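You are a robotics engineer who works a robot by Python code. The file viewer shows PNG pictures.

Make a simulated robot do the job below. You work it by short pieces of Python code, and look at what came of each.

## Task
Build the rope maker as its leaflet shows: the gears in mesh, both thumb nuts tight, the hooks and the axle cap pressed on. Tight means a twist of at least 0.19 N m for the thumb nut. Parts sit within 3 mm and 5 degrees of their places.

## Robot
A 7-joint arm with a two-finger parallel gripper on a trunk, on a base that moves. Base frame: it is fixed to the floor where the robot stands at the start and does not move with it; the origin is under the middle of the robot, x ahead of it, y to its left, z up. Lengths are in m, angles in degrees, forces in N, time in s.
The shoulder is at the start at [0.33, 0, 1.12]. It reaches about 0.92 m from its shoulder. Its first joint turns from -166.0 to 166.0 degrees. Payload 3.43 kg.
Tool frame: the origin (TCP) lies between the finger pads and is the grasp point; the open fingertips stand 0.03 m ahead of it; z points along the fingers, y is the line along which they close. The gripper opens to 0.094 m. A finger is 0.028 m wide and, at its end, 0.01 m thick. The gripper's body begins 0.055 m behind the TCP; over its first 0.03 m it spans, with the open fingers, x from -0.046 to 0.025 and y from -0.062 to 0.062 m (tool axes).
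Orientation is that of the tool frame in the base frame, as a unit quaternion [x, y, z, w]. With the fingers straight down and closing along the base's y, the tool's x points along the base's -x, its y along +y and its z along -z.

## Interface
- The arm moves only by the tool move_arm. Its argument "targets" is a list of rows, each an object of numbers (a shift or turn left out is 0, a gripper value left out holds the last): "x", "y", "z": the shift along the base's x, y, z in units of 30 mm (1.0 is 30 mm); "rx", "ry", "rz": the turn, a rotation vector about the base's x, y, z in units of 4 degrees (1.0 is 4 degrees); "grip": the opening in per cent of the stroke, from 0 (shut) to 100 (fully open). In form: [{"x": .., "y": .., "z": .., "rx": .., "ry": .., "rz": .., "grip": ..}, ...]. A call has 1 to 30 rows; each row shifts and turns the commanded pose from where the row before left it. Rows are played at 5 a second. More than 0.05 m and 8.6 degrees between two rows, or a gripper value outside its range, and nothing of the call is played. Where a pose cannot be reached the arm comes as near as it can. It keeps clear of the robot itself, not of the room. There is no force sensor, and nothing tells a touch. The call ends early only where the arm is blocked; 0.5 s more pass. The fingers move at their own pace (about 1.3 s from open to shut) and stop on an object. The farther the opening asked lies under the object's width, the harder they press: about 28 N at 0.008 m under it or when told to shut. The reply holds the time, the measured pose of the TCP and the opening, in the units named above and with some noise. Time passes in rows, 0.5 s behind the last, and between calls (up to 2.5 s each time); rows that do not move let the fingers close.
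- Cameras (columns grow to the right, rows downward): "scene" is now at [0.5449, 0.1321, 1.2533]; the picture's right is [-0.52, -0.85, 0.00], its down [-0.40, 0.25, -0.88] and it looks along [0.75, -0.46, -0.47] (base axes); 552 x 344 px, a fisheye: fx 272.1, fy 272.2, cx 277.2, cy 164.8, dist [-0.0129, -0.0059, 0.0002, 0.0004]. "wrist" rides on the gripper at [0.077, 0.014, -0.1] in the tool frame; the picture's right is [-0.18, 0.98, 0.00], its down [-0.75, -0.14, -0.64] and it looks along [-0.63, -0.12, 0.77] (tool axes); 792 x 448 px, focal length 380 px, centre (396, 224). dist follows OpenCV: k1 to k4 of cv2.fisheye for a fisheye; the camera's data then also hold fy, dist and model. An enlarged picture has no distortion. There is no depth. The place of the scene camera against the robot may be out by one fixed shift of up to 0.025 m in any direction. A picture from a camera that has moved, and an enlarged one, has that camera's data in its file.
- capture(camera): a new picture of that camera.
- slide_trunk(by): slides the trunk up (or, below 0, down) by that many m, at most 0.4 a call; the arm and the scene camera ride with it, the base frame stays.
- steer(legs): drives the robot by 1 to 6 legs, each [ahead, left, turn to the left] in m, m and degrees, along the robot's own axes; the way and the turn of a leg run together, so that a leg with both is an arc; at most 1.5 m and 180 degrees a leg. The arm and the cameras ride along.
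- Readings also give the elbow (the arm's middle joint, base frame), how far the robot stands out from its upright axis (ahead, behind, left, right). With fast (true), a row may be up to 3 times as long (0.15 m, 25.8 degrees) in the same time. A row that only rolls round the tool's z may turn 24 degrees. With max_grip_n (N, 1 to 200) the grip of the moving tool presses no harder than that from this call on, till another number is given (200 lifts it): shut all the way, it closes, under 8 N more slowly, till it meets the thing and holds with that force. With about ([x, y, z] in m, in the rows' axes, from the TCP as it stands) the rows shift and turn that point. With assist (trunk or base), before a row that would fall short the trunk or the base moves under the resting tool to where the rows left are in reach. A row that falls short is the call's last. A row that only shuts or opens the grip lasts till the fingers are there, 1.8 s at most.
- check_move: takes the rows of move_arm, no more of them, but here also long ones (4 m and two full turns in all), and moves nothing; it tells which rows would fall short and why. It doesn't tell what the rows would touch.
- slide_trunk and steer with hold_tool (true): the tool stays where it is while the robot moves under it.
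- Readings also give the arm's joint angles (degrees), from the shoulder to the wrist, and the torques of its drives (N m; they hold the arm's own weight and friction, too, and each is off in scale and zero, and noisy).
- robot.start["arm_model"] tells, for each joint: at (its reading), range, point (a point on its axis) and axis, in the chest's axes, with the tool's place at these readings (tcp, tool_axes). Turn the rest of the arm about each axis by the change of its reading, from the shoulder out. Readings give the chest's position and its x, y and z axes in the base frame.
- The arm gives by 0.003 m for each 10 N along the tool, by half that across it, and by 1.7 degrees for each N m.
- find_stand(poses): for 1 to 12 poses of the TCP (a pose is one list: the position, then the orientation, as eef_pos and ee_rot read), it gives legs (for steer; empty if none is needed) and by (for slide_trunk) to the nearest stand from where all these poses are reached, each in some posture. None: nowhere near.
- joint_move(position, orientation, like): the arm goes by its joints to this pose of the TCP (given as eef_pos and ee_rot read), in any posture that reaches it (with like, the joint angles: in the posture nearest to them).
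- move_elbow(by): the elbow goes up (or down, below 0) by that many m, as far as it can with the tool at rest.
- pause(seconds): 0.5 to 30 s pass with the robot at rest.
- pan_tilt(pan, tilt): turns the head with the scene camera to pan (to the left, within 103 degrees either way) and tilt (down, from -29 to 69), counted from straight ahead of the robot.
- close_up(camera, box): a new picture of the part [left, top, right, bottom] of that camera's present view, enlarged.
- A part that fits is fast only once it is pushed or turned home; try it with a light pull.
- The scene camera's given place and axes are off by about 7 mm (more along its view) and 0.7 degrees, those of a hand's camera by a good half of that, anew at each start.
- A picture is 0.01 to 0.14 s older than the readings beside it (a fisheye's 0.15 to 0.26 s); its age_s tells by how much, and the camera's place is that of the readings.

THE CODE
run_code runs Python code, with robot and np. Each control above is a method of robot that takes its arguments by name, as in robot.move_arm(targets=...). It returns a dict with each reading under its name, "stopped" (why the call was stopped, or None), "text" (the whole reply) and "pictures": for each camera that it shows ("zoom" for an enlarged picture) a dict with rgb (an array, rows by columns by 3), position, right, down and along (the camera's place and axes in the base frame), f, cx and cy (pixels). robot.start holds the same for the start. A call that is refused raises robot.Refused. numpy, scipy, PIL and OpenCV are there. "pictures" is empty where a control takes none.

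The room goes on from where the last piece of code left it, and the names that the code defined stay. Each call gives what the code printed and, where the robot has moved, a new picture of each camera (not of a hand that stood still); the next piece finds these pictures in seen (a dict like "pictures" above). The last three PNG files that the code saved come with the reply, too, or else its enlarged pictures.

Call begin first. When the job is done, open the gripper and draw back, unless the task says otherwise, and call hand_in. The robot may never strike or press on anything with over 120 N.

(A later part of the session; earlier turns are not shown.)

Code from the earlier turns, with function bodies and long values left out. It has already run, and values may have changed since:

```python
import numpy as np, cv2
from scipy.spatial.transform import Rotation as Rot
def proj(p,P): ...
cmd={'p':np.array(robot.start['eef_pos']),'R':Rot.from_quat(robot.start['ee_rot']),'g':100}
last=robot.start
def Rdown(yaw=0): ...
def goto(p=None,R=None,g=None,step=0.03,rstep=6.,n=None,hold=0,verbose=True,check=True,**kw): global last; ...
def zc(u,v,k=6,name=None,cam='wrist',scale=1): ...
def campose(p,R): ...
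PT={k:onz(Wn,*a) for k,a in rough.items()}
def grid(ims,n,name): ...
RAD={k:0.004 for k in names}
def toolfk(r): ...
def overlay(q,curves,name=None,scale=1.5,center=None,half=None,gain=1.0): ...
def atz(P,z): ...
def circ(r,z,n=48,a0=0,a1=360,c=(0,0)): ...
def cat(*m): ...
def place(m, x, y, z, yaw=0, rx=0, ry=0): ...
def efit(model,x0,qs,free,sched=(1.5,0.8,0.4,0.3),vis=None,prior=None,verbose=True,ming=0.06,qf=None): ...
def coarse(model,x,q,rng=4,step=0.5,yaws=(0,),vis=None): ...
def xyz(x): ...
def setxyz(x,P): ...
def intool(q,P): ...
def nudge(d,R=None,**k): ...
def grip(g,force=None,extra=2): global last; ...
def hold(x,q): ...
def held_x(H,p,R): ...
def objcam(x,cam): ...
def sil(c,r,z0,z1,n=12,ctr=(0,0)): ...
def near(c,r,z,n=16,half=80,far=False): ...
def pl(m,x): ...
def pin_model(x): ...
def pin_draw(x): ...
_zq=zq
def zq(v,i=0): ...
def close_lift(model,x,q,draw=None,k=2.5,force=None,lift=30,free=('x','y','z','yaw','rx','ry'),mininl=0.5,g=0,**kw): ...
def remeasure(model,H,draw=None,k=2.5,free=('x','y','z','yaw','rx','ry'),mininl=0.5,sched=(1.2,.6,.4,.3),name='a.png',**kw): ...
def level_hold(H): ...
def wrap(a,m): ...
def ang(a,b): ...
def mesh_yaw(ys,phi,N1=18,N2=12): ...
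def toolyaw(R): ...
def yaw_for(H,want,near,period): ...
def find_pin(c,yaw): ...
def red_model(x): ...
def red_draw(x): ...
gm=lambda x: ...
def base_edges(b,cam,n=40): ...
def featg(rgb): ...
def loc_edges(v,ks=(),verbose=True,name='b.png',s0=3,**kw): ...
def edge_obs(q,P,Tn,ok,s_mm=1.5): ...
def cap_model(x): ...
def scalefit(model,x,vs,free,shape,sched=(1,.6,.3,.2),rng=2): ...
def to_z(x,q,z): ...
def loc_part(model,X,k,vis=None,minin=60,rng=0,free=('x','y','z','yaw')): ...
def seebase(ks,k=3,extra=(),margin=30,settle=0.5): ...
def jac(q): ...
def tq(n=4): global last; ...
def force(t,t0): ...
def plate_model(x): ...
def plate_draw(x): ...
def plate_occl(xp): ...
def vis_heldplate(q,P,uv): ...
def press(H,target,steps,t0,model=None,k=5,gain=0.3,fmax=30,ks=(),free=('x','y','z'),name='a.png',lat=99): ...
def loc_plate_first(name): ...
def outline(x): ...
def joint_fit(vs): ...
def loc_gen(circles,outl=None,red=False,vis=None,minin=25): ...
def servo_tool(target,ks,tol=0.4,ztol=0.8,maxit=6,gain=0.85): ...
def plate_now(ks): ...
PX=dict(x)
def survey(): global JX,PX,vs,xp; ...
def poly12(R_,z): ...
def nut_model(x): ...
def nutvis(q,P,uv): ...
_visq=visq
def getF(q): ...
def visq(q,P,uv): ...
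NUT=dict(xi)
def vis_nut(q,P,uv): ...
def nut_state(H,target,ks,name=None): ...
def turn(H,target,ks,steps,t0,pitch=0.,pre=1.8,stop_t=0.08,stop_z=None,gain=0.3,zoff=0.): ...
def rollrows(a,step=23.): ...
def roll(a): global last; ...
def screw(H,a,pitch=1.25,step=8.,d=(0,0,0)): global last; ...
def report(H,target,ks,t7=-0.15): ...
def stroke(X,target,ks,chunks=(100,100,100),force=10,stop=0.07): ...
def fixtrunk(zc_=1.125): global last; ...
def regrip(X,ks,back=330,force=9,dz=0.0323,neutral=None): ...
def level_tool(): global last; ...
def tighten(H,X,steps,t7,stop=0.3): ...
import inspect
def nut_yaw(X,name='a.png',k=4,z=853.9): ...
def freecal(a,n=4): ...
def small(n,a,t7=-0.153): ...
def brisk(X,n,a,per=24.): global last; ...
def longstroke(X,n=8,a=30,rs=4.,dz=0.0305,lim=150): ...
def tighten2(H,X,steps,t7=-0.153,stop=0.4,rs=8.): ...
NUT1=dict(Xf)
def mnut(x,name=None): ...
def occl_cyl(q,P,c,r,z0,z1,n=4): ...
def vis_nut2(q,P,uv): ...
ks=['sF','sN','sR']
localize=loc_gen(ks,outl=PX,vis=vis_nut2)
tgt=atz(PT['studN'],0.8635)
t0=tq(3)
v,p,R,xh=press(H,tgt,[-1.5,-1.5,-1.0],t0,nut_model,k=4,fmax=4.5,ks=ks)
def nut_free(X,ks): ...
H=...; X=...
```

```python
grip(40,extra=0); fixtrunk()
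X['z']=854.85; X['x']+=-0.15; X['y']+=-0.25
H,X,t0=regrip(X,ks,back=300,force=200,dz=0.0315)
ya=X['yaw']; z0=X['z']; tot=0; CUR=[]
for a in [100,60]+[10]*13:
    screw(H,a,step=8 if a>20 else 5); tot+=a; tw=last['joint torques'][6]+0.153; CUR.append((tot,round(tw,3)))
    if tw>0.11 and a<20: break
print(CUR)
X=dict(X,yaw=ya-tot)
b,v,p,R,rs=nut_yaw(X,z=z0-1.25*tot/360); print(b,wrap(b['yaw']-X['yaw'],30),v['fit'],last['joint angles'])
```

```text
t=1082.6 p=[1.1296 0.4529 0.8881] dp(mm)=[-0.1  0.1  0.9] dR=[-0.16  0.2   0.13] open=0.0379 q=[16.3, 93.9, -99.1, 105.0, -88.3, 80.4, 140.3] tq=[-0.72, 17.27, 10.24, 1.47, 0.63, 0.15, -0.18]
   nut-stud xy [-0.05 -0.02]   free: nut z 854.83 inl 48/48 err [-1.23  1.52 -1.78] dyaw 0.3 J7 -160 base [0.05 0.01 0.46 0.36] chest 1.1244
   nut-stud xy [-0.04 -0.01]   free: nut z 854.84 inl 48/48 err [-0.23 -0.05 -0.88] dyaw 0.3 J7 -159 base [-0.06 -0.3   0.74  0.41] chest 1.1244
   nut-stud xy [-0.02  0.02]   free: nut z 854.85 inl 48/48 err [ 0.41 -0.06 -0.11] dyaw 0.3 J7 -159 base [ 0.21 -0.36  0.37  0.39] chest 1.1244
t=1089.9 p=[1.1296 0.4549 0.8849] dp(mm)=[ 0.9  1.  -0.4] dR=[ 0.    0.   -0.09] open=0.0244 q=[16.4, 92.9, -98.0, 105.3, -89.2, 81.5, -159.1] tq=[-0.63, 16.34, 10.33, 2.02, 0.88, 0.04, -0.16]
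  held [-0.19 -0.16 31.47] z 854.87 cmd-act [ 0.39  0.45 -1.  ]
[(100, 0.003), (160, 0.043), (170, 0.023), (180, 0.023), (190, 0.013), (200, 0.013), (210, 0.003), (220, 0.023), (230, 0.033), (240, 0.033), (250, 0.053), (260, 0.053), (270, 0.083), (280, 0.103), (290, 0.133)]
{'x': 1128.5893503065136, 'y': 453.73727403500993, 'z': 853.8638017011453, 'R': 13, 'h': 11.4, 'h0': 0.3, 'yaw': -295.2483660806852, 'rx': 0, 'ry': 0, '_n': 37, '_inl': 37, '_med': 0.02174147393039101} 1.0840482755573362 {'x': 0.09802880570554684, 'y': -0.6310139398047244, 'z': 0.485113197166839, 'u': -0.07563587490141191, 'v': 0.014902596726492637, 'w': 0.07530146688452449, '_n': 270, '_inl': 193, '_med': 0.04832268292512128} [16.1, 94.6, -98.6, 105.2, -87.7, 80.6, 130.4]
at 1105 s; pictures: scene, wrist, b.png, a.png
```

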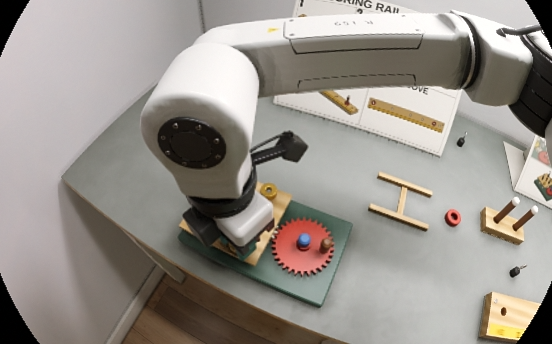

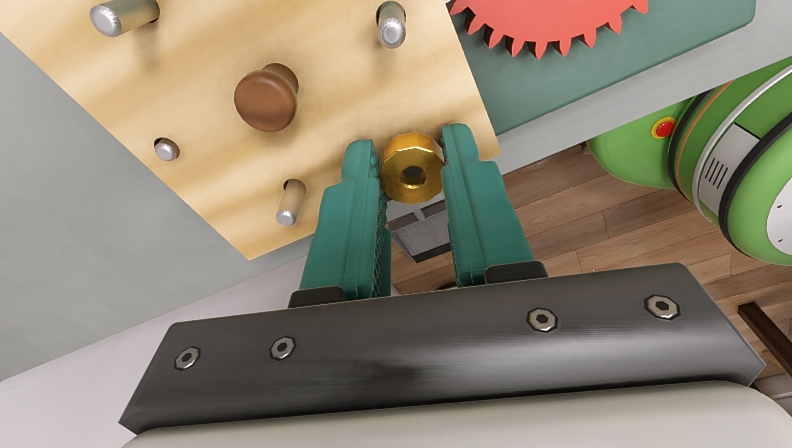

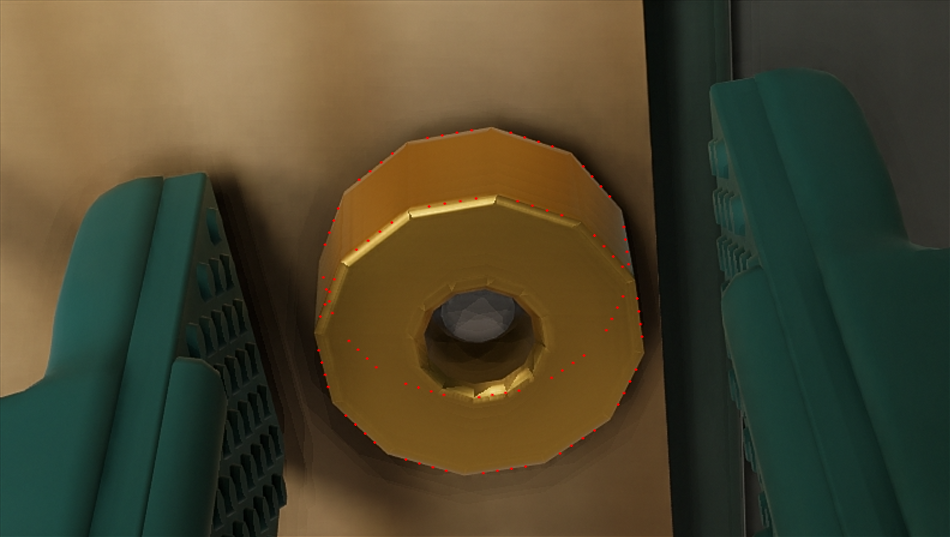

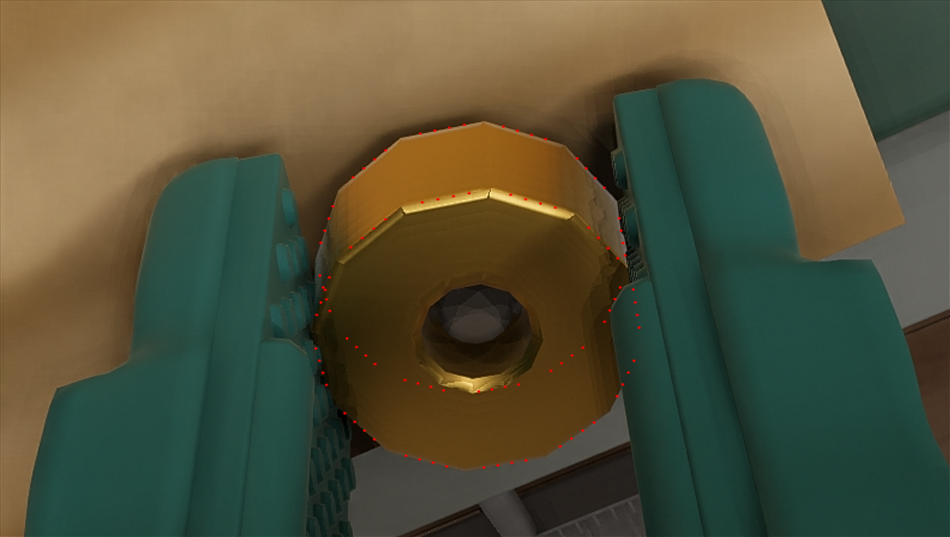

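```python
X=dict(X,yaw=b['yaw'],z=853.9); Y0=X['yaw']
grip(40,extra=0); fixtrunk()
H,X,t0=regrip(X,ks,back=270,force=200,dz=0.0305); X['yaw']=Y0+wrap(X['yaw']-Y0,30); print(X['yaw']-Y0)
X=tighten2(H,X,[5]*12,rs=5); print('past 0.13 reading by',Y0-X['yaw'])
```

```text
t=1105.9 p=[1.1299 0.4555 0.8861] dp(mm)=[1.  1.6 1.8] dR=[-0.17  0.19  0.25] open=0.0376 q=[16.2, 94.7, -98.5, 105.0, -87.5, 80.7, 130.2] tq=[-0.38, 16.64, 9.98, 1.62, 0.52, 0.13, -0.18]
   nut-stud xy [-0.2  -0.04]   free: nut z 854.07 inl 48/48 err [ 0.11 -0.03 -2.52] dyaw 2.1 J7 -139 base [-0.14 -1.07  0.18  0.41] chest 1.1120
   nut-stud xy [-0.34 -0.03]   free: nut z 854.25 inl 48/48 err [-0.23 -0.05 -0.48] dyaw 0.1 J7 -141 base [-0.26 -0.91  0.61  0.48] chest 1.1120
t=1111.7 p=[1.1288 0.4543 0.8841] dp(mm)=[-0.2  0.4  1.5] dR=[0.1  0.05 0.34] open=0.0246 q=[16.6, 93.1, -96.5, 105.3, -88.6, 82.8, -141.6] tq=[-0.5, 18.09, 10.69, 1.52, 0.43, 0.18, -0.1]
  held [ 0.22 -0.18 30.87] z 853.92 cmd-act [ 0.47  0.15 -2.22]
1.319487410141278
turn 5 twist 0.123 then 0.083 nut yaw -299.0 (-5.1) inl 36/37 rel -0.4 base [ 0.21 -1.08  0.82  0.42] open 0.0246 off [  0.2  -0.1 -31. ] J7 -137
turn 5 twist 0.103 then 0.073 nut yaw -303.9 (-4.8) inl 36/37 rel -0.9 base [-0.31 -0.87  0.57  0.48] open 0.0246 off [  0.3  -0.  -30.9] J7 -131
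turn 5 twist 0.133 then 0.103 nut yaw -308.0 (-4.1) inl 35/38 rel -1.5 base [ 0.5  -0.86  0.98  0.46] open 0.0246 off [  0.2   0.1 -30.7] J7 -126
turn 5 twist 0.163 then 0.103 nut yaw -312.0 (-4.0) inl 32/37 rel -2.5 base [-0.14 -0.93  0.32  0.51] open 0.0246 off [  0.1   0.1 -30.6] J7 -122
turn 5 twist 0.133 then 0.133 nut yaw -317.0 (-5.0) inl 30/33 rel -3.3 base [ 1.89 -0.43 -1.22 -0.13] open 0.0246 off [ -1.8  -0.  -28.7] J7 -116
turn 5 twist 0.153 then 0.093 nut yaw -308.9 (8.1) inl 20/29 rel 14.5 base [ 2.27 -1.35  0.32  0.39] open 0.0246 off [ -2.1   0.5 -30. ] J7 -112
turn 5 twist 0.153 then 0.113 nut yaw -326.2 (-8.2) inl 18/23 rel -3.3 base [ 2.24 -1.68 -0.1   0.48] open 0.0246 off [ -2.1   0.8 -30.2] J7 -106
turn 5 twist 0.193 then 0.133 nut yaw -330.6 (-4.4) inl 20/23 rel -3.7 base [ 2.07 -1.94  0.58  0.53] open 0.0246 off [ -2.2   1.  -30.4] J7 -102
turn 5 twist 0.173 then 0.123 nut yaw -335.3 (-4.7) inl 23/25 rel -4.3 base [ 2.03 -2.43  0.25  0.56] open 0.0246 off [ -2.    1.2 -30.5] J7 -96
turn 5 twist 0.203 then 0.123 nut yaw -340.1 (-4.8) inl 37/38 rel -4.8 base [-0.84 -0.67  0.43  0.28] open 0.0247 off [  0.6   0.  -30.5] J7 -91
turn 5 twist 0.203 then 0.153 nut yaw -342.6 (-2.5) inl 36/37 rel -6.8 base [-0.48 -1.05  0.68  0.35] open 0.0247 off [  0.9  -0.  -30.6] J7 -87
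turn 5 twist 0.233 then 0.143 nut yaw -347.5 (-4.9) inl 37/37 rel -7.4 base [ 0.1  -0.31 -0.26 -0.06] open 0.0247 off [  0.5  -0.5 -30.2] J7 -82
past 0.13 reading by 52.28404725236146
at 1125 s; pictures: scene, wrist, b.png, a.png
```

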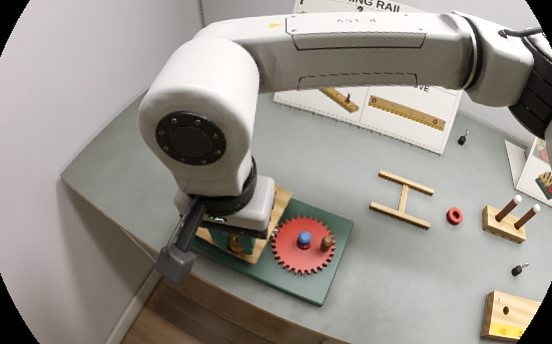

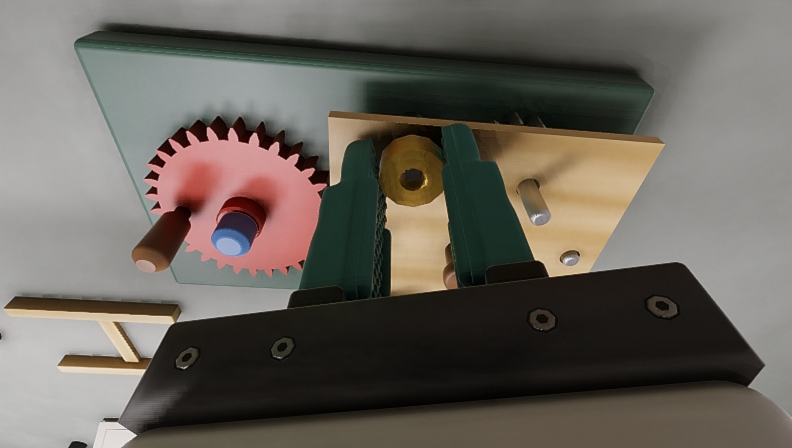

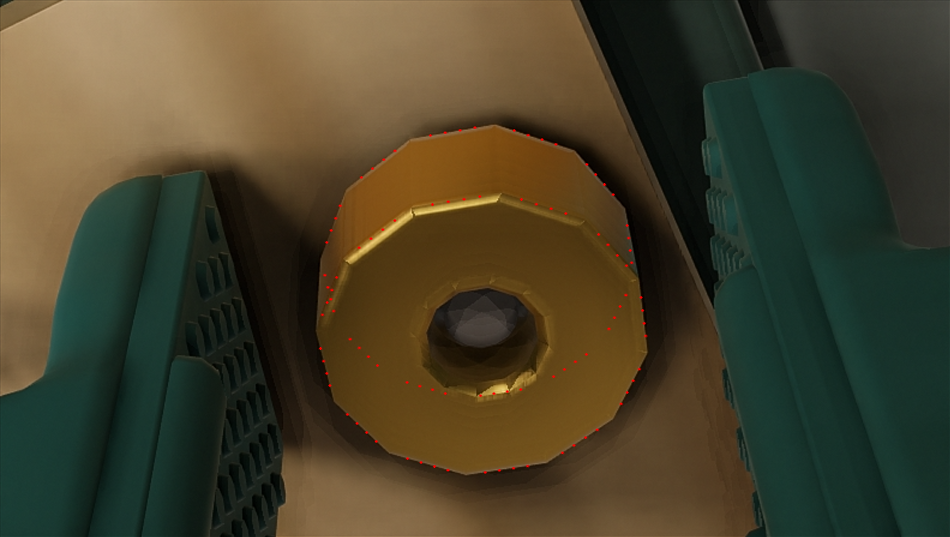

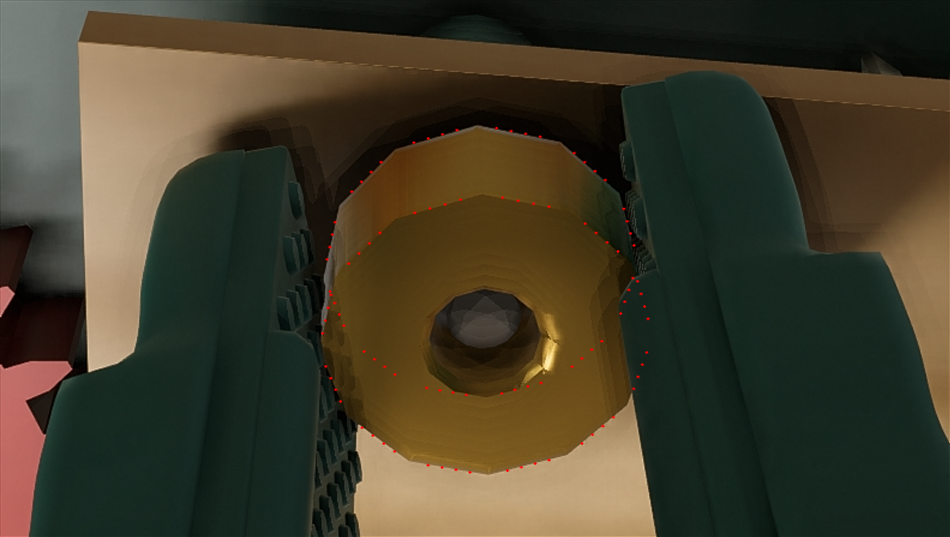

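```python
X=tighten2(H,X,[4,4,4,4],rs=4); H['t'][0]=0
X=tighten2(H,X,[30,30,30,30,30],rs=4); print('past 0.13 reading by',Y0-X['yaw'])
```

```text
turn 4 twist 0.203 then 0.143 nut yaw -350.7 (-3.2) inl 38/39 rel -8.4 base [-0.01 -0.15  0.41  0.04] open 0.0250 off [  0.3  -0.4 -30.4] J7 -77
turn 4 twist 0.193 then 0.133 nut yaw -352.1 (-1.4) inl 39/39 rel -10.7 base [-0.69  0.27  0.74  0.05] open 0.0251 off [  0.4  -0.4 -30.8] J7 -74
turn 4 twist 0.153 then 0.083 nut yaw -353.7 (-1.6) inl 40/40 rel -13.4 base [ 0.21 -0.09  0.84  0.06] open 0.0251 off [  0.3  -0.4 -30.7] J7 -69
turn 4 twist 0.133 then 0.123 nut yaw -352.8 (0.9) inl 40/40 rel 11.8 base [-0.75  0.3   0.99  0.04] open 0.0251 off [  0.5  -0.6 -30.9] J7 -66
turn 30 twist 0.143 then 0.143 nut yaw -354.3 (-1.5) inl 37/38 rel 13.5 base [-0.27  0.02  1.16  0.03] open 0.0246 off [  0.4  -0.7 -31.3] J7 -36
turn 30 twist 0.213 then 0.063 nut yaw -354.9 (-0.6) inl 37/37 rel 14.0 base [ 0.16 -0.4  -0.81  0.07] open 0.0246 off [ -0.   -0.8 -31.3] J7 -6
turn 30 twist 0.163 then 0.103 nut yaw -357.1 (-2.2) inl 39/39 rel -13.8 base [-0.03 -0.51 -1.18  0.06] open 0.0249 off [ -0.1  -0.2 -31. ] J7 24
turn 30 twist 0.143 then 0.103 nut yaw -358.1 (-0.9) inl 38/38 rel -12.8 base [ 0.1   0.15 -0.74  0.17] open 0.0247 off [  0.6   0.1 -31.3] J7 55
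turn 30 twist 0.113 then 0.093 nut yaw -359.2 (-1.2) inl 35/35 rel -11.4 base [ 0.28  0.2  -0.55  0.23] open 0.0244 off [  0.   -0.3 -31. ] J7 84
past 0.13 reading by 63.99355081665732
at 1141 s; pictures: scene, wrist, a.png
```

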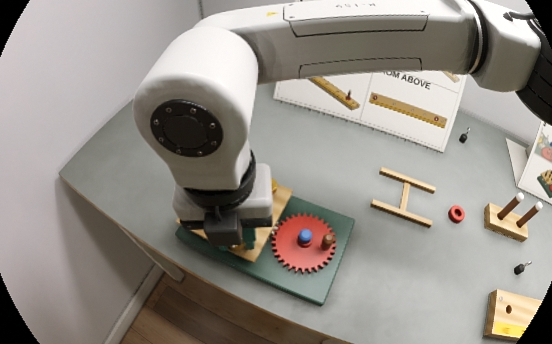

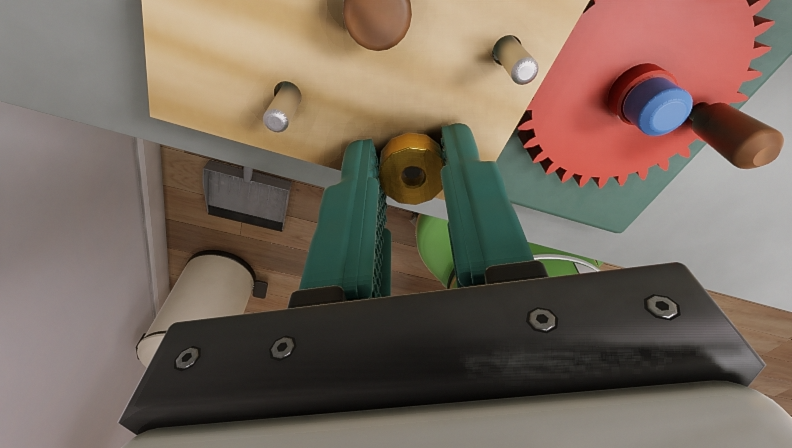

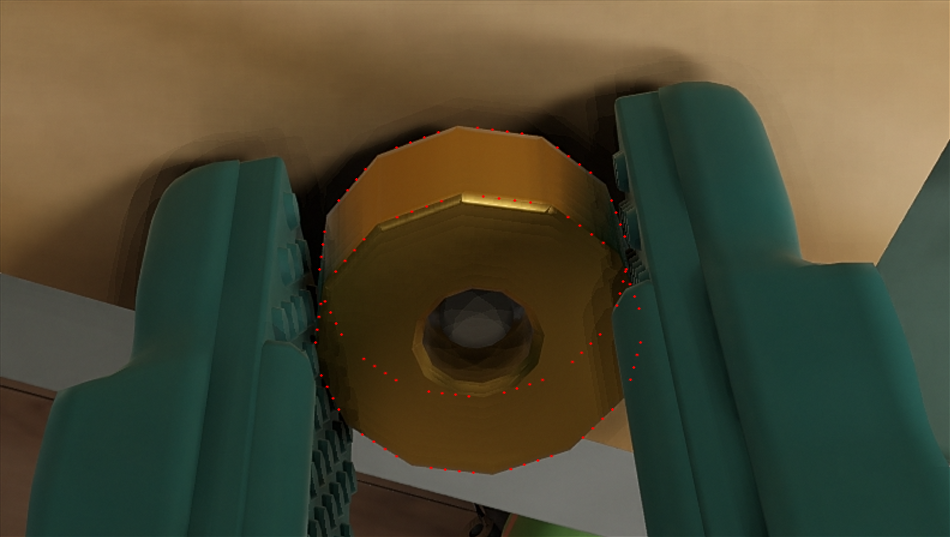

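```python
for i in range(2):
    grip(40,extra=0); fixtrunk(); yb=X['yaw']
    back=30*round((last['joint angles'][6]+100)/30)
    H,X,t0=regrip(X,ks,back=back,force=200,dz=0.0305); X['yaw']=yb+wrap(X['yaw']-yb,30); H['t'][0]=0
    X=tighten2(H,X,[60,60,60],rs=4); print('past 0.13 reading by',Y0-X['yaw'])
grip(42)
v,p,R,Xf,q=nut_free(X,ks); print(Xf, v['fit'])
NUT2=dict(Xf)
nudge([0,0,70],step=0.01)
print(last['joint angles'],toolyaw(cmd['R']))
```

```text
t=1141.8 p=[1.1289 0.4553 0.885 ] dp(mm)=[-0.1  1.7  2.4] dR=[-0.23 -0.12 -0.04] open=0.0376 q=[16.0, 97.6, -99.0, 105.5, -85.2, 79.5, 84.5] tq=[-0.34, 16.42, 10.02, 1.06, 0.52, 0.07, -0.13]
trunk [0.7818, 0.1975, 1.1261] [1.1288, 0.4546, 0.8978] None
   nut-stud xy [ 2.28 -1.14]   free: nut z 853.66 inl 48/48 err [ 1.01 -0.46 -3.75] dyaw 11.7 J7 -95 base [ 1.95 -2.16  1.03  0.57] chest 1.1223
   nut-stud xy [ 2.3  -0.73]   free: nut z 853.10 inl 46/48 err [-0.37  0.54 -0.46] dyaw -0.1 J7 -107 base [ 2.09 -2.35  0.07  0.58] chest 1.1223
   nut-stud xy [ 2.31 -0.73]   free: nut z 853.06 inl 46/48 err [-0.39  0.52 -0.49] dyaw -0.1 J7 -107 base [ 2.15 -2.42  0.07  0.66] chest 1.1223
   nut-stud xy [0.62 0.3 ]   free: nut z 852.35 inl 46/48 err [ 0.78 -0.55  0.02] dyaw -0.1 J7 -107 base [ 0.86 -0.82 -0.    0.4 ] chest 1.1223
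   nut-stud xy [ 2.5  -0.73]   free: nut z 852.74 inl 46/48 err [0.6  0.41 0.43] dyaw -0.1 J7 -107 base [ 2.7  -1.73 -0.    0.54] chest 1.1223
t=1153.0 p=[1.1288 0.453  0.8835] dp(mm)=[-0.1 -1.1 -0.5] dR=[-0.02  0.11  0.11] open=0.0247 q=[16.3, 93.6, -98.6, 105.3, -88.7, 80.7, -107.1] tq=[-0.03, 16.73, 9.75, 1.56, 0.4, 0.17, -0.14]
  held [ 1.53  1.35 29.52] z 854.21 cmd-act [-1.49  1.43  0.26]
turn 60 twist 0.153 then 0.103 nut yaw -361.4 (-16.4) inl 39/39 rel 2.2 base [-0.14 -0.43  1.15 -0.04] open 0.0247 off [ -0.1  -0.1 -29.9] J7 -48
turn 60 twist 0.113 then 0.103 nut yaw -363.4 (-2.0) inl 38/39 rel 4.3 base [-0.2  -0.29  0.41  0.11] open 0.0247 off [ -0.2  -0.8 -30.1] J7 13
turn 60 twist 0.223 then 0.143 nut yaw -365.8 (-2.4) inl 38/38 rel 7.0 base [-0.02  0.55  0.6   0.25] open 0.0249 off [  0.4  -0.1 -29.8] J7 72
past 0.13 reading by 70.53995830307986
t=1165.9 p=[1.1285 0.4525 0.8847] dp(mm)=[-0.4 -1.6  0.7] dR=[ 0.08  0.24 -0.12] open=0.0377 q=[16.3, 96.0, -100.0, 105.5, -86.6, 78.7, 72.7] tq=[-0.59, 17.14, 10.1, 1.38, 0.57, 0.11, -0.14]
   nut-stud xy [ 2.22 -0.68]   free: nut z 853.21 inl 47/48 err [-0.87  0.21 -0.96] dyaw -6.7 J7 -107 base [ 2.24 -1.95 -0.02  0.53] chest 1.1184
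   nut-stud xy [ 2.26 -1.02]   free: nut z 853.49 inl 48/48 err [-0.24  0.16  0.84] dyaw -0.3 J7 -101 base [ 2.4  -2.19  0.24  0.58] chest 1.1184
   nut-stud xy [ 2.28 -1.08]   free: nut z 853.48 inl 48/48 err [0.63 0.11 1.26] dyaw -0.3 J7 -101 base [ 1.9  -2.07  0.52  0.6 ] chest 1.1184
   nut-stud xy [ 2.28 -1.06]   free: nut z 853.39 inl 48/48 err [ 0.41  0.1  -0.38] dyaw -0.4 J7 -101 base [ 2.29 -2.53  0.21  0.61] chest 1.1184
t=1172.8 p=[1.1289 0.4539 0.8849] dp(mm)=[ 0.4 -0.5  0.1] dR=[ 0.23  0.02 -0.1 ] open=0.0248 q=[16.4, 94.4, -98.5, 105.4, -87.9, 80.5, -100.2] tq=[-0.5, 16.78, 10.35, 1.54, 0.57, 0.03, -0.13]
  held [ 1.76  1.39 30.62] z 854.39 cmd-act [-1.94  2.03 -0.2 ]
turn 60 twist 0.163 then 0.103 nut yaw -397.8 (-18.5) inl 37/38 rel 2.0 base [-0.42  0.06  1.17  0.1 ] open 0.0245 off [  0.3  -0.6 -31.5] J7 -41
turn 60 twist 0.123 then 0.083 nut yaw -399.7 (-1.9) inl 37/37 rel 3.9 base [0.   0.19 0.97 0.17] open 0.0245 off [ -0.1  -0.1 -30.6] J7 19
turn 60 twist 0.243 then 0.203 nut yaw -402.5 (-2.7) inl 39/39 rel 7.0 base [0.19 0.13 0.53 0.17] open 0.0250 off [  0.1  -0.3 -30.4] J7 79
past 0.13 reading by 107.2477328700557
t=1186.0 p=[1.1289 0.4541 0.8851] dp(mm)=[ 0.4 -0.3  0.3] dR=[-0.11 -0.01 -0.1 ] open=0.0396 q=[15.8, 97.3, -100.7, 105.4, -85.7, 77.9, 79.6] tq=[-0.31, 16.83, 10.07, 1.33, 0.55, 0.08, -0.14]
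   nut-stud xy [0.06 0.2 ] {'x': 1128.459663579645, 'y': 453.53270572466823, 'z': 853.7291727453061, 'R': 13, 'h': 11.4, 'h0': 0.3, 'yaw': -372.303032802855, 'rx': 0, 'ry': 0, '_n': 48, '_inl': 48, '_med': 0.007701871908390242} {'x': 0.7345695448964511, 'y': 0.05692977799162027, 'z': 1.0726683265803978, 'u': -0.06189152932054544, 'v': 0.05562944630987468, 'w': 0.12099319622868417, '_n': 176, '_inl': 123, '_med': 0.043405863661125935}
t=1188.3 p=[1.1299 0.4537 0.9548] dp(mm)=[ 1.4 -0.7  0. ] dR=[-0.11 -0.01 -0.1 ] open=0.0396 q=[17.0, 102.9, -94.5, 105.2, -78.7, 82.4, 78.1] tq=[-0.61, 16.23, 9.97, 0.34, 0.59, 0.14, -0.14]
[17.0, 102.9, -94.5, 105.2, -78.7, 82.4, 78.1] -171.2934635167499
at 1188 s; pictures: scene, wrist, a.png, b.png
```

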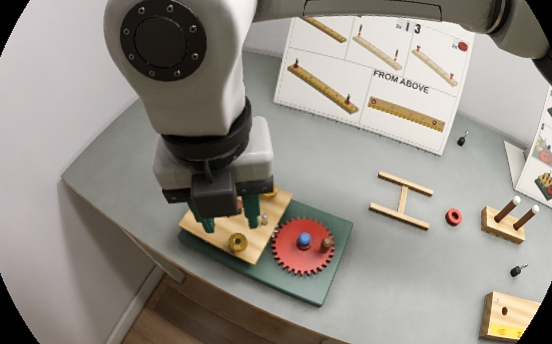

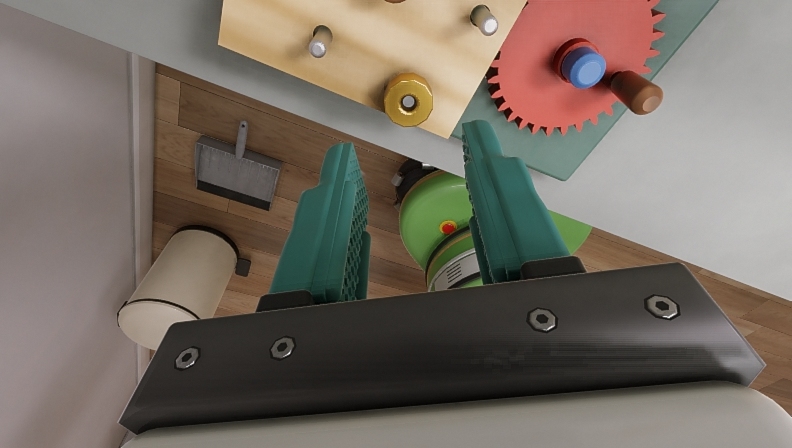

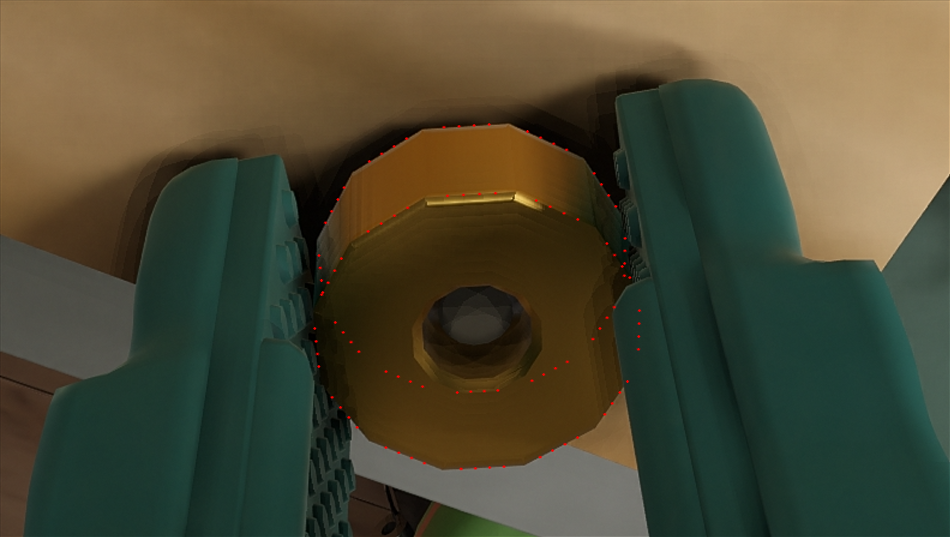

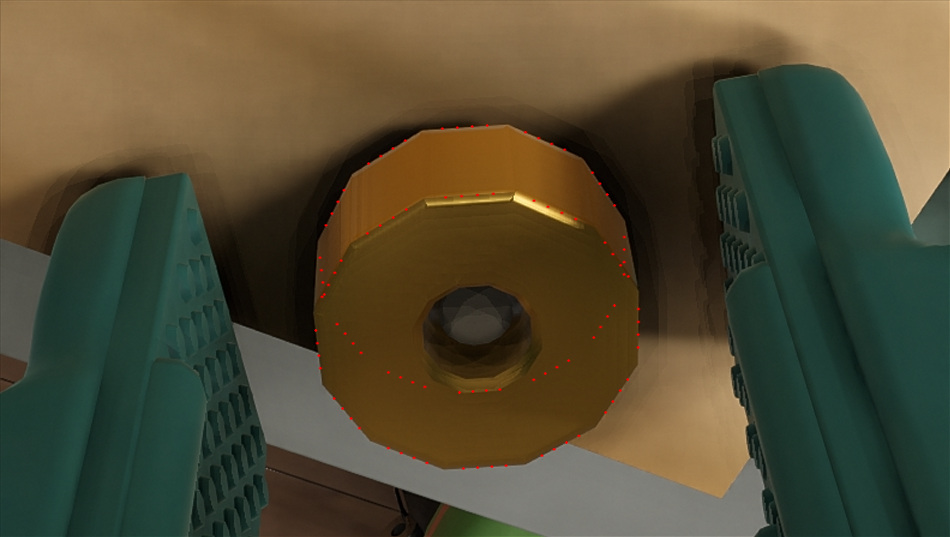

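```python
print(PX)
nudge([0,0,25],step=0.015); roll(120); print(toolyaw(cmd['R']),last['joint angles'])
```

```text
{'x': 1184.5212547138192, 'y': 459.1792471980164, 'z': 850.4319218807898, 'yaw': -114.69666859177467, 'rh': 4.73, 'x0': -70, 'x1': 62, 'w': 64, 'kz': 19, 'rx': 0, 'ry': 0, '_n': 69, '_inl': 58, '_med': 0.02370237946448623}
t=1189.2 p=[1.1284 0.4547 0.9789] dp(mm)=[-0.1  0.3 -0.9] dR=[-0.11 -0.01 -0.1 ] open=0.0396 q=[17.2, 104.8, -92.4, 104.5, -76.3, 84.1, 77.4] tq=[-0.26, 16.91, 10.35, 0.01, 0.67, 0.15, -0.18]
-51.293463516749945 [17.1, 98.0, -86.3, 104.6, -81.4, 91.5, -41.3]
at 1191 s; pictures: scene, wrist
```

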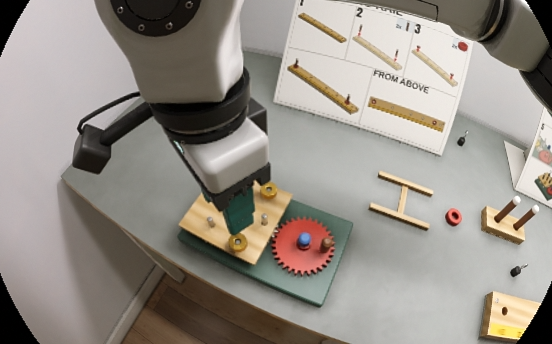

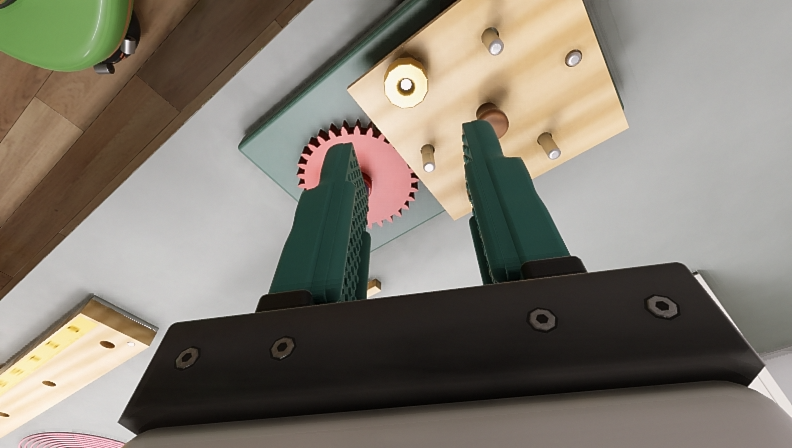

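```python
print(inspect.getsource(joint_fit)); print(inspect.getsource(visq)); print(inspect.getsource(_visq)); print(RAD); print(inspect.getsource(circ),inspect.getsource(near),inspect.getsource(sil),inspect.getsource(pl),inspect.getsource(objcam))
vs=[]
for p_,yw in (([1.15,0.47,0.975],-25),([1.19,0.49,0.975],-115),([1.215,0.44,0.975],-200)):
    goto(p_,Rdown(yw),g=100,verbose=False)
    v=seebase(['studN','studF','sF','sN','sR'],k=3,margin=25); vs.append(v)
grid([zq(v,None)['rgb'] for v in vs],2,'a.png')
```

```text
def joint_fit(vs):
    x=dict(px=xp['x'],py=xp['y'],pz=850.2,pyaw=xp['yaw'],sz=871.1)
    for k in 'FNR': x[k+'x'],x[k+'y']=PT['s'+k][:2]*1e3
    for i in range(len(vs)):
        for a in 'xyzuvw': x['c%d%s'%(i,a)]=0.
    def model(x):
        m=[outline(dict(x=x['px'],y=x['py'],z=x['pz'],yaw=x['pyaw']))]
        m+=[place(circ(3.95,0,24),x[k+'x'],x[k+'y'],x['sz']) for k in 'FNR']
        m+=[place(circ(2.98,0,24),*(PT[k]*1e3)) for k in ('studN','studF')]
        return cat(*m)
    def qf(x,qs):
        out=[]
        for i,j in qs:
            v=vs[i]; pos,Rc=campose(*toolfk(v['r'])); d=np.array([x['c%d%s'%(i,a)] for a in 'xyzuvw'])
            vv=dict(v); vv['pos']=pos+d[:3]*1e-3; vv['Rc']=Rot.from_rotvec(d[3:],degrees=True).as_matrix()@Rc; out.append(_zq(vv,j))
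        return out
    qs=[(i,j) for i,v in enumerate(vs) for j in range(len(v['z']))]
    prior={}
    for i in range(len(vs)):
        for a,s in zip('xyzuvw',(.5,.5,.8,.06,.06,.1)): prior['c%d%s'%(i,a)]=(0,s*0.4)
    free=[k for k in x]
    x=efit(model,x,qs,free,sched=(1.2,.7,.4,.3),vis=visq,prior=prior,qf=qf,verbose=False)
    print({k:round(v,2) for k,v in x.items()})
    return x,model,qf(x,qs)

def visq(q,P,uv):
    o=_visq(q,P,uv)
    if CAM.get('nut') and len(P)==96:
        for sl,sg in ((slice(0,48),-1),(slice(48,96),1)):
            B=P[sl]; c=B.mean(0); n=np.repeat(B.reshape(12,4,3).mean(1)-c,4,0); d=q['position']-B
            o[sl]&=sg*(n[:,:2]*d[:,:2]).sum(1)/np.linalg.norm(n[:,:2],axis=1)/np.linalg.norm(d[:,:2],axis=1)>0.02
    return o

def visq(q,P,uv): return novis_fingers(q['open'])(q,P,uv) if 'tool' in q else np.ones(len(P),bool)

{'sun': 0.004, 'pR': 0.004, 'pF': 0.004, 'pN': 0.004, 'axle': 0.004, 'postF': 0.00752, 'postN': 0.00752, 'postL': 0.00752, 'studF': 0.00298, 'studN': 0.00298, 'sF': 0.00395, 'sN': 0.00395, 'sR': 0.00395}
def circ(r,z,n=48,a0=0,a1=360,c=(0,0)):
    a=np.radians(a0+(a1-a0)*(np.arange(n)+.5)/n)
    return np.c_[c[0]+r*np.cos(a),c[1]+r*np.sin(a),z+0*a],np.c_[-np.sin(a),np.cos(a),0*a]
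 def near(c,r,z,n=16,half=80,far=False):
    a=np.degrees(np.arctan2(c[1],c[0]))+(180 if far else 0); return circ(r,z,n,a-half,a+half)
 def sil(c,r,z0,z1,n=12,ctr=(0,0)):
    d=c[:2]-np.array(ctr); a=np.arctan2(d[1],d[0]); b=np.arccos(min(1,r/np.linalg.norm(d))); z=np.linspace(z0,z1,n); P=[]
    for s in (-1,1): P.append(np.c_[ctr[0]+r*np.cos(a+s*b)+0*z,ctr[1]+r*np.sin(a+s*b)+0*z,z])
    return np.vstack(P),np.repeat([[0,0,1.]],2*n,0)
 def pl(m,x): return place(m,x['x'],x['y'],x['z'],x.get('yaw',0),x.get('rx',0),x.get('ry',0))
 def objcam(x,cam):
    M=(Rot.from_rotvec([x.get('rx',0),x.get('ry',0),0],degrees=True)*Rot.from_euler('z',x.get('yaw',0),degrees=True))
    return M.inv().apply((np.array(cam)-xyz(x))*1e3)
at 1201 s; pictures: scene, wrist, a.png
```

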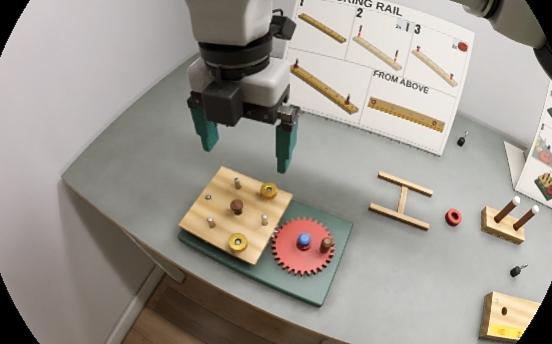

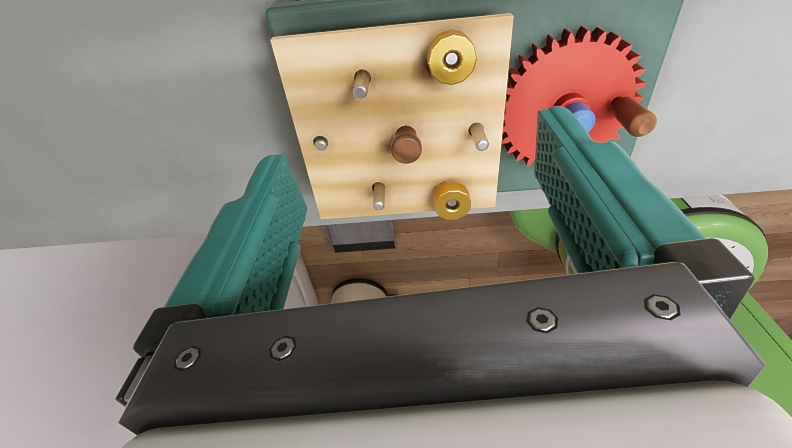

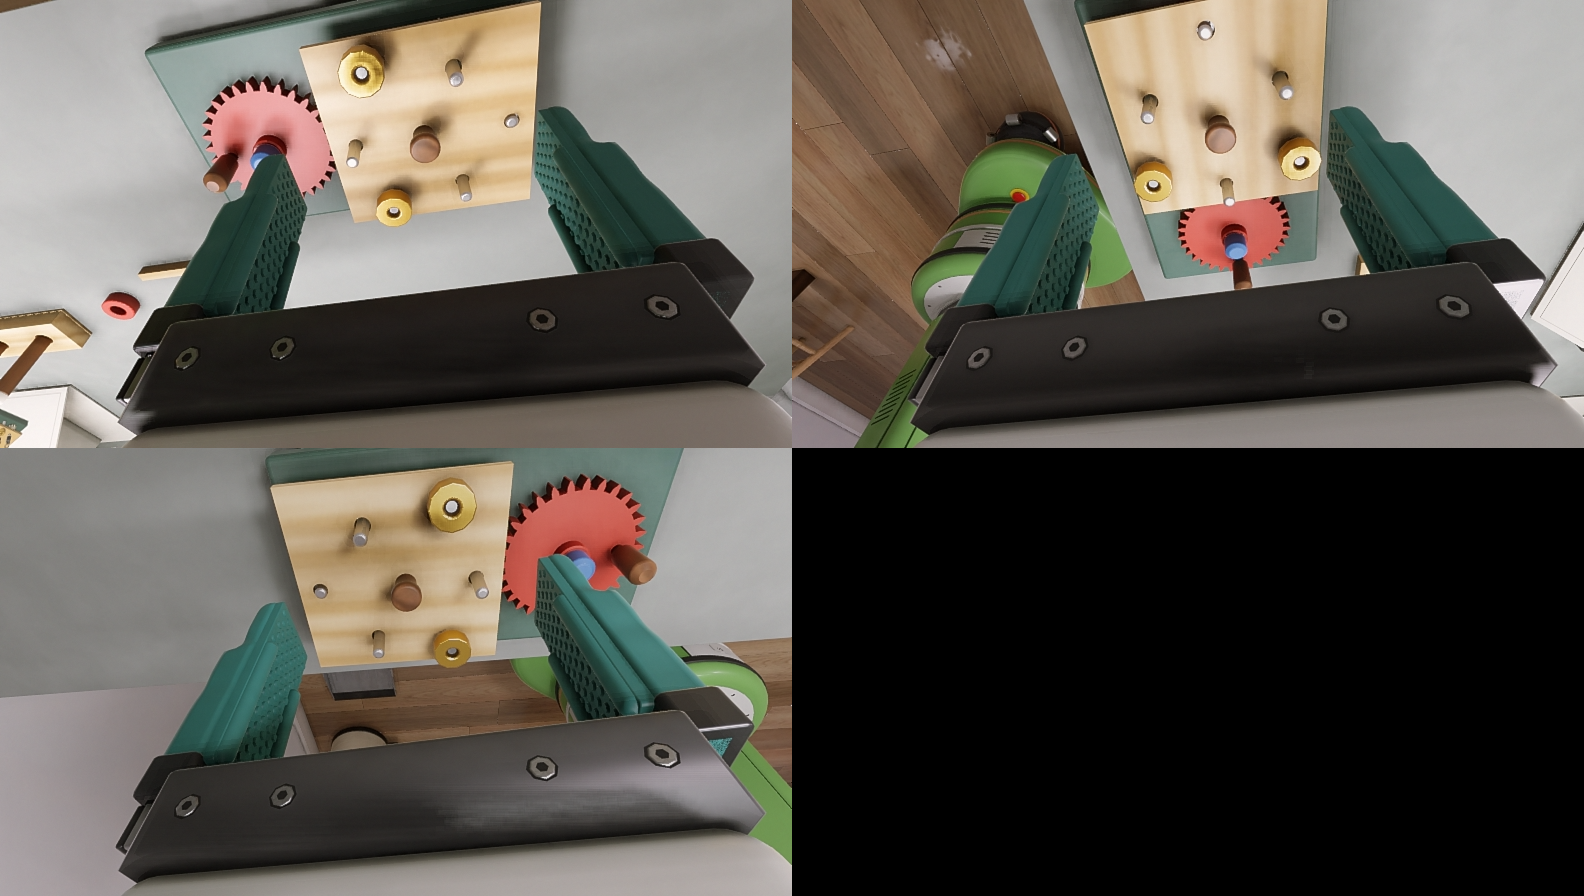

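```python
def nutvis(q,P):
    o=np.ones(96,bool)
    for sl,sg in ((slice(0,48),-1),(slice(48,96),1)):
        B=P[sl]; c=B.mean(0); n=np.repeat(B.reshape(12,4,3).mean(1)-c,4,0); d=q['position']-B
        o[sl]&=sg*(n[:,:2]*d[:,:2]).sum(1)/np.linalg.norm(n[:,:2],axis=1)/np.linalg.norm(d[:,:2],axis=1)>0.02
    return o
def smodel(x):
    m=[outline(dict(x=x['px'],y=x['py'],z=x['pz'],yaw=x['pyaw']))]
    m+=[place(circ(3.95,0,24),x[k+'x'],x[k+'y'],x['sz']) for k in 'FNR']
    m+=[nut_model(dict(NUT,x=x[k+'x'],y=x[k+'y'],z=x[k+'z'],yaw=x[k+'w'])) for k in 'ab']
    return cat(*m)
SV=dict(hooked=[],extra=None)
def svis(q,P,uv):
    o=_visq(q,P,uv)
    o[192:288]&=nutvis(q,P[192:288]); o[288:384]&=nutvis(q,P[288:384])
    oc=np.zeros(len(P),bool)
    oc[:192]|=occl_cyl(q,P[:192],PT['studF'],0.0145,0.853,0.8655)|occl_cyl(q,P[:192],PT['studN'],0.0145,0.853,0.8655)
    oc|=occl_cyl(q,P,PT['sun'],0.0135,0.86,0.874)
    for i,k in enumerate('FNR'):
        if k in SV['hooked']:
            oc|=occl_cyl(q,P,PT['s'+k],0.011,0.855,0.91,n=10); oc[120+24*i:144+24*i]=True
    if SV['extra']: oc|=SV['extra'](q,P)
    return o&~oc
def joint2(vs,x0):
    x=dict(x0)
    for i in range(len(vs)):
        for a in 'xyzuvw': x['c%d%s'%(i,a)]=0.
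    def qf(x,qs):
        out=[]
        for i,j in qs:
            v=vs[i]; pos,Rc=campose(*toolfk(v['r'])); d=np.array([x['c%d%s'%(i,a)] for a in 'xyzuvw'])
            vv=dict(v); vv['pos']=pos+d[:3]*1e-3; vv['Rc']=Rot.from_rotvec(d[3:],degrees=True).as_matrix()@Rc; out.append(_zq(vv,j))
        return out
    qs=[(i,j) for i,v in enumerate(vs) for j in range(len(v['z']))]
    prior={}
    for i in range(len(vs)):
        for a,s in zip('xyzuvw',(.5,.5,.8,.06,.06,.1)): prior['c%d%s'%(i,a)]=(0,s*0.4)
    cams=[k for k in x if k[0]=='c']
    x=efit(smodel,x,qs,cams,sched=(1.2,.7),vis=svis,prior=prior,qf=qf,verbose=False)
    x=efit(smodel,x,qs,[k for k in x if k[0]!='_'],sched=(.7,.4,.3),vis=svis,prior=prior,qf=qf,verbose=False)
    print({k:round(v,2) for k,v in x.items()})
    return x,qf(x,qs)
x0=dict(px=PX['x'],py=PX['y'],pz=PX['z'],pyaw=PX['yaw'],sz=871.2,ax=NUT1['x'],ay=NUT1['y'],az=853.9,aw=4.8,bx=NUT2['x'],by=NUT2['y'],bz=853.9,bw=NUT2['yaw']+360)
for k in 'FNR': x0[k+'x'],x0[k+'y']=PT['s'+k][:2]*1e3
print(len(smodel(x0)[0]),{k:round(float(v),2) for k,v in x0.items()})
SX,Q=joint2(vs,x0)
grid([overlay(q,[smodel(SX)[0][svis(q,smodel(SX)[0],None)]],scale=1.) for q in Q[:4]],2,'a.png')
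```

```text
384 {'px': 1184.52, 'py': 459.18, 'pz': 850.43, 'pyaw': -114.7, 'sz': 871.2, 'ax': 1216.66, 'ay': 413.09, 'az': 853.9, 'aw': 4.8, 'bx': 1128.46, 'by': 453.53, 'bz': 853.9, 'bw': -12.3, 'Fx': 1229.26, 'Fy': 462.99, 'Nx': 1158.45, 'Ny': 495.52, 'Rx': 1165.6, 'Ry': 417.97}
{'px': 1184.7, 'py': 459.19, 'pz': 850.26, 'pyaw': -115.31, 'sz': 871.16, 'ax': 1216.41, 'ay': 413.05, 'az': 853.68, 'aw': 4.67, 'bx': 1128.48, 'by': 453.95, 'bz': 853.73, 'bw': -12.52, 'Fx': 1229.13, 'Fy': 462.95, 'Nx': 1158.42, 'Ny': 495.61, 'Rx': 1165.38, 'Ry': 418.07, 'c0x': 0.02, 'c0y': 0.3, 'c0z': 0.35, 'c0u': 0.02, 'c0v': 0.03, 'c0w': 0.02, 'c1x': 0.06, 'c1y': -0.36, 'c1z': 0.39, 'c1u': -0.05, 'c1v': -0.02, 'c1w': -0.02, 'c2x': -0.08, 'c2y': 0.06, 'c2z': -0.74, 'c2u': 0.02, 'c2v': -0.01, 'c2w': 0.04, '_n': 962, '_inl': 872, '_med': 0.02}
at 1201 s; pictures: a.png
```

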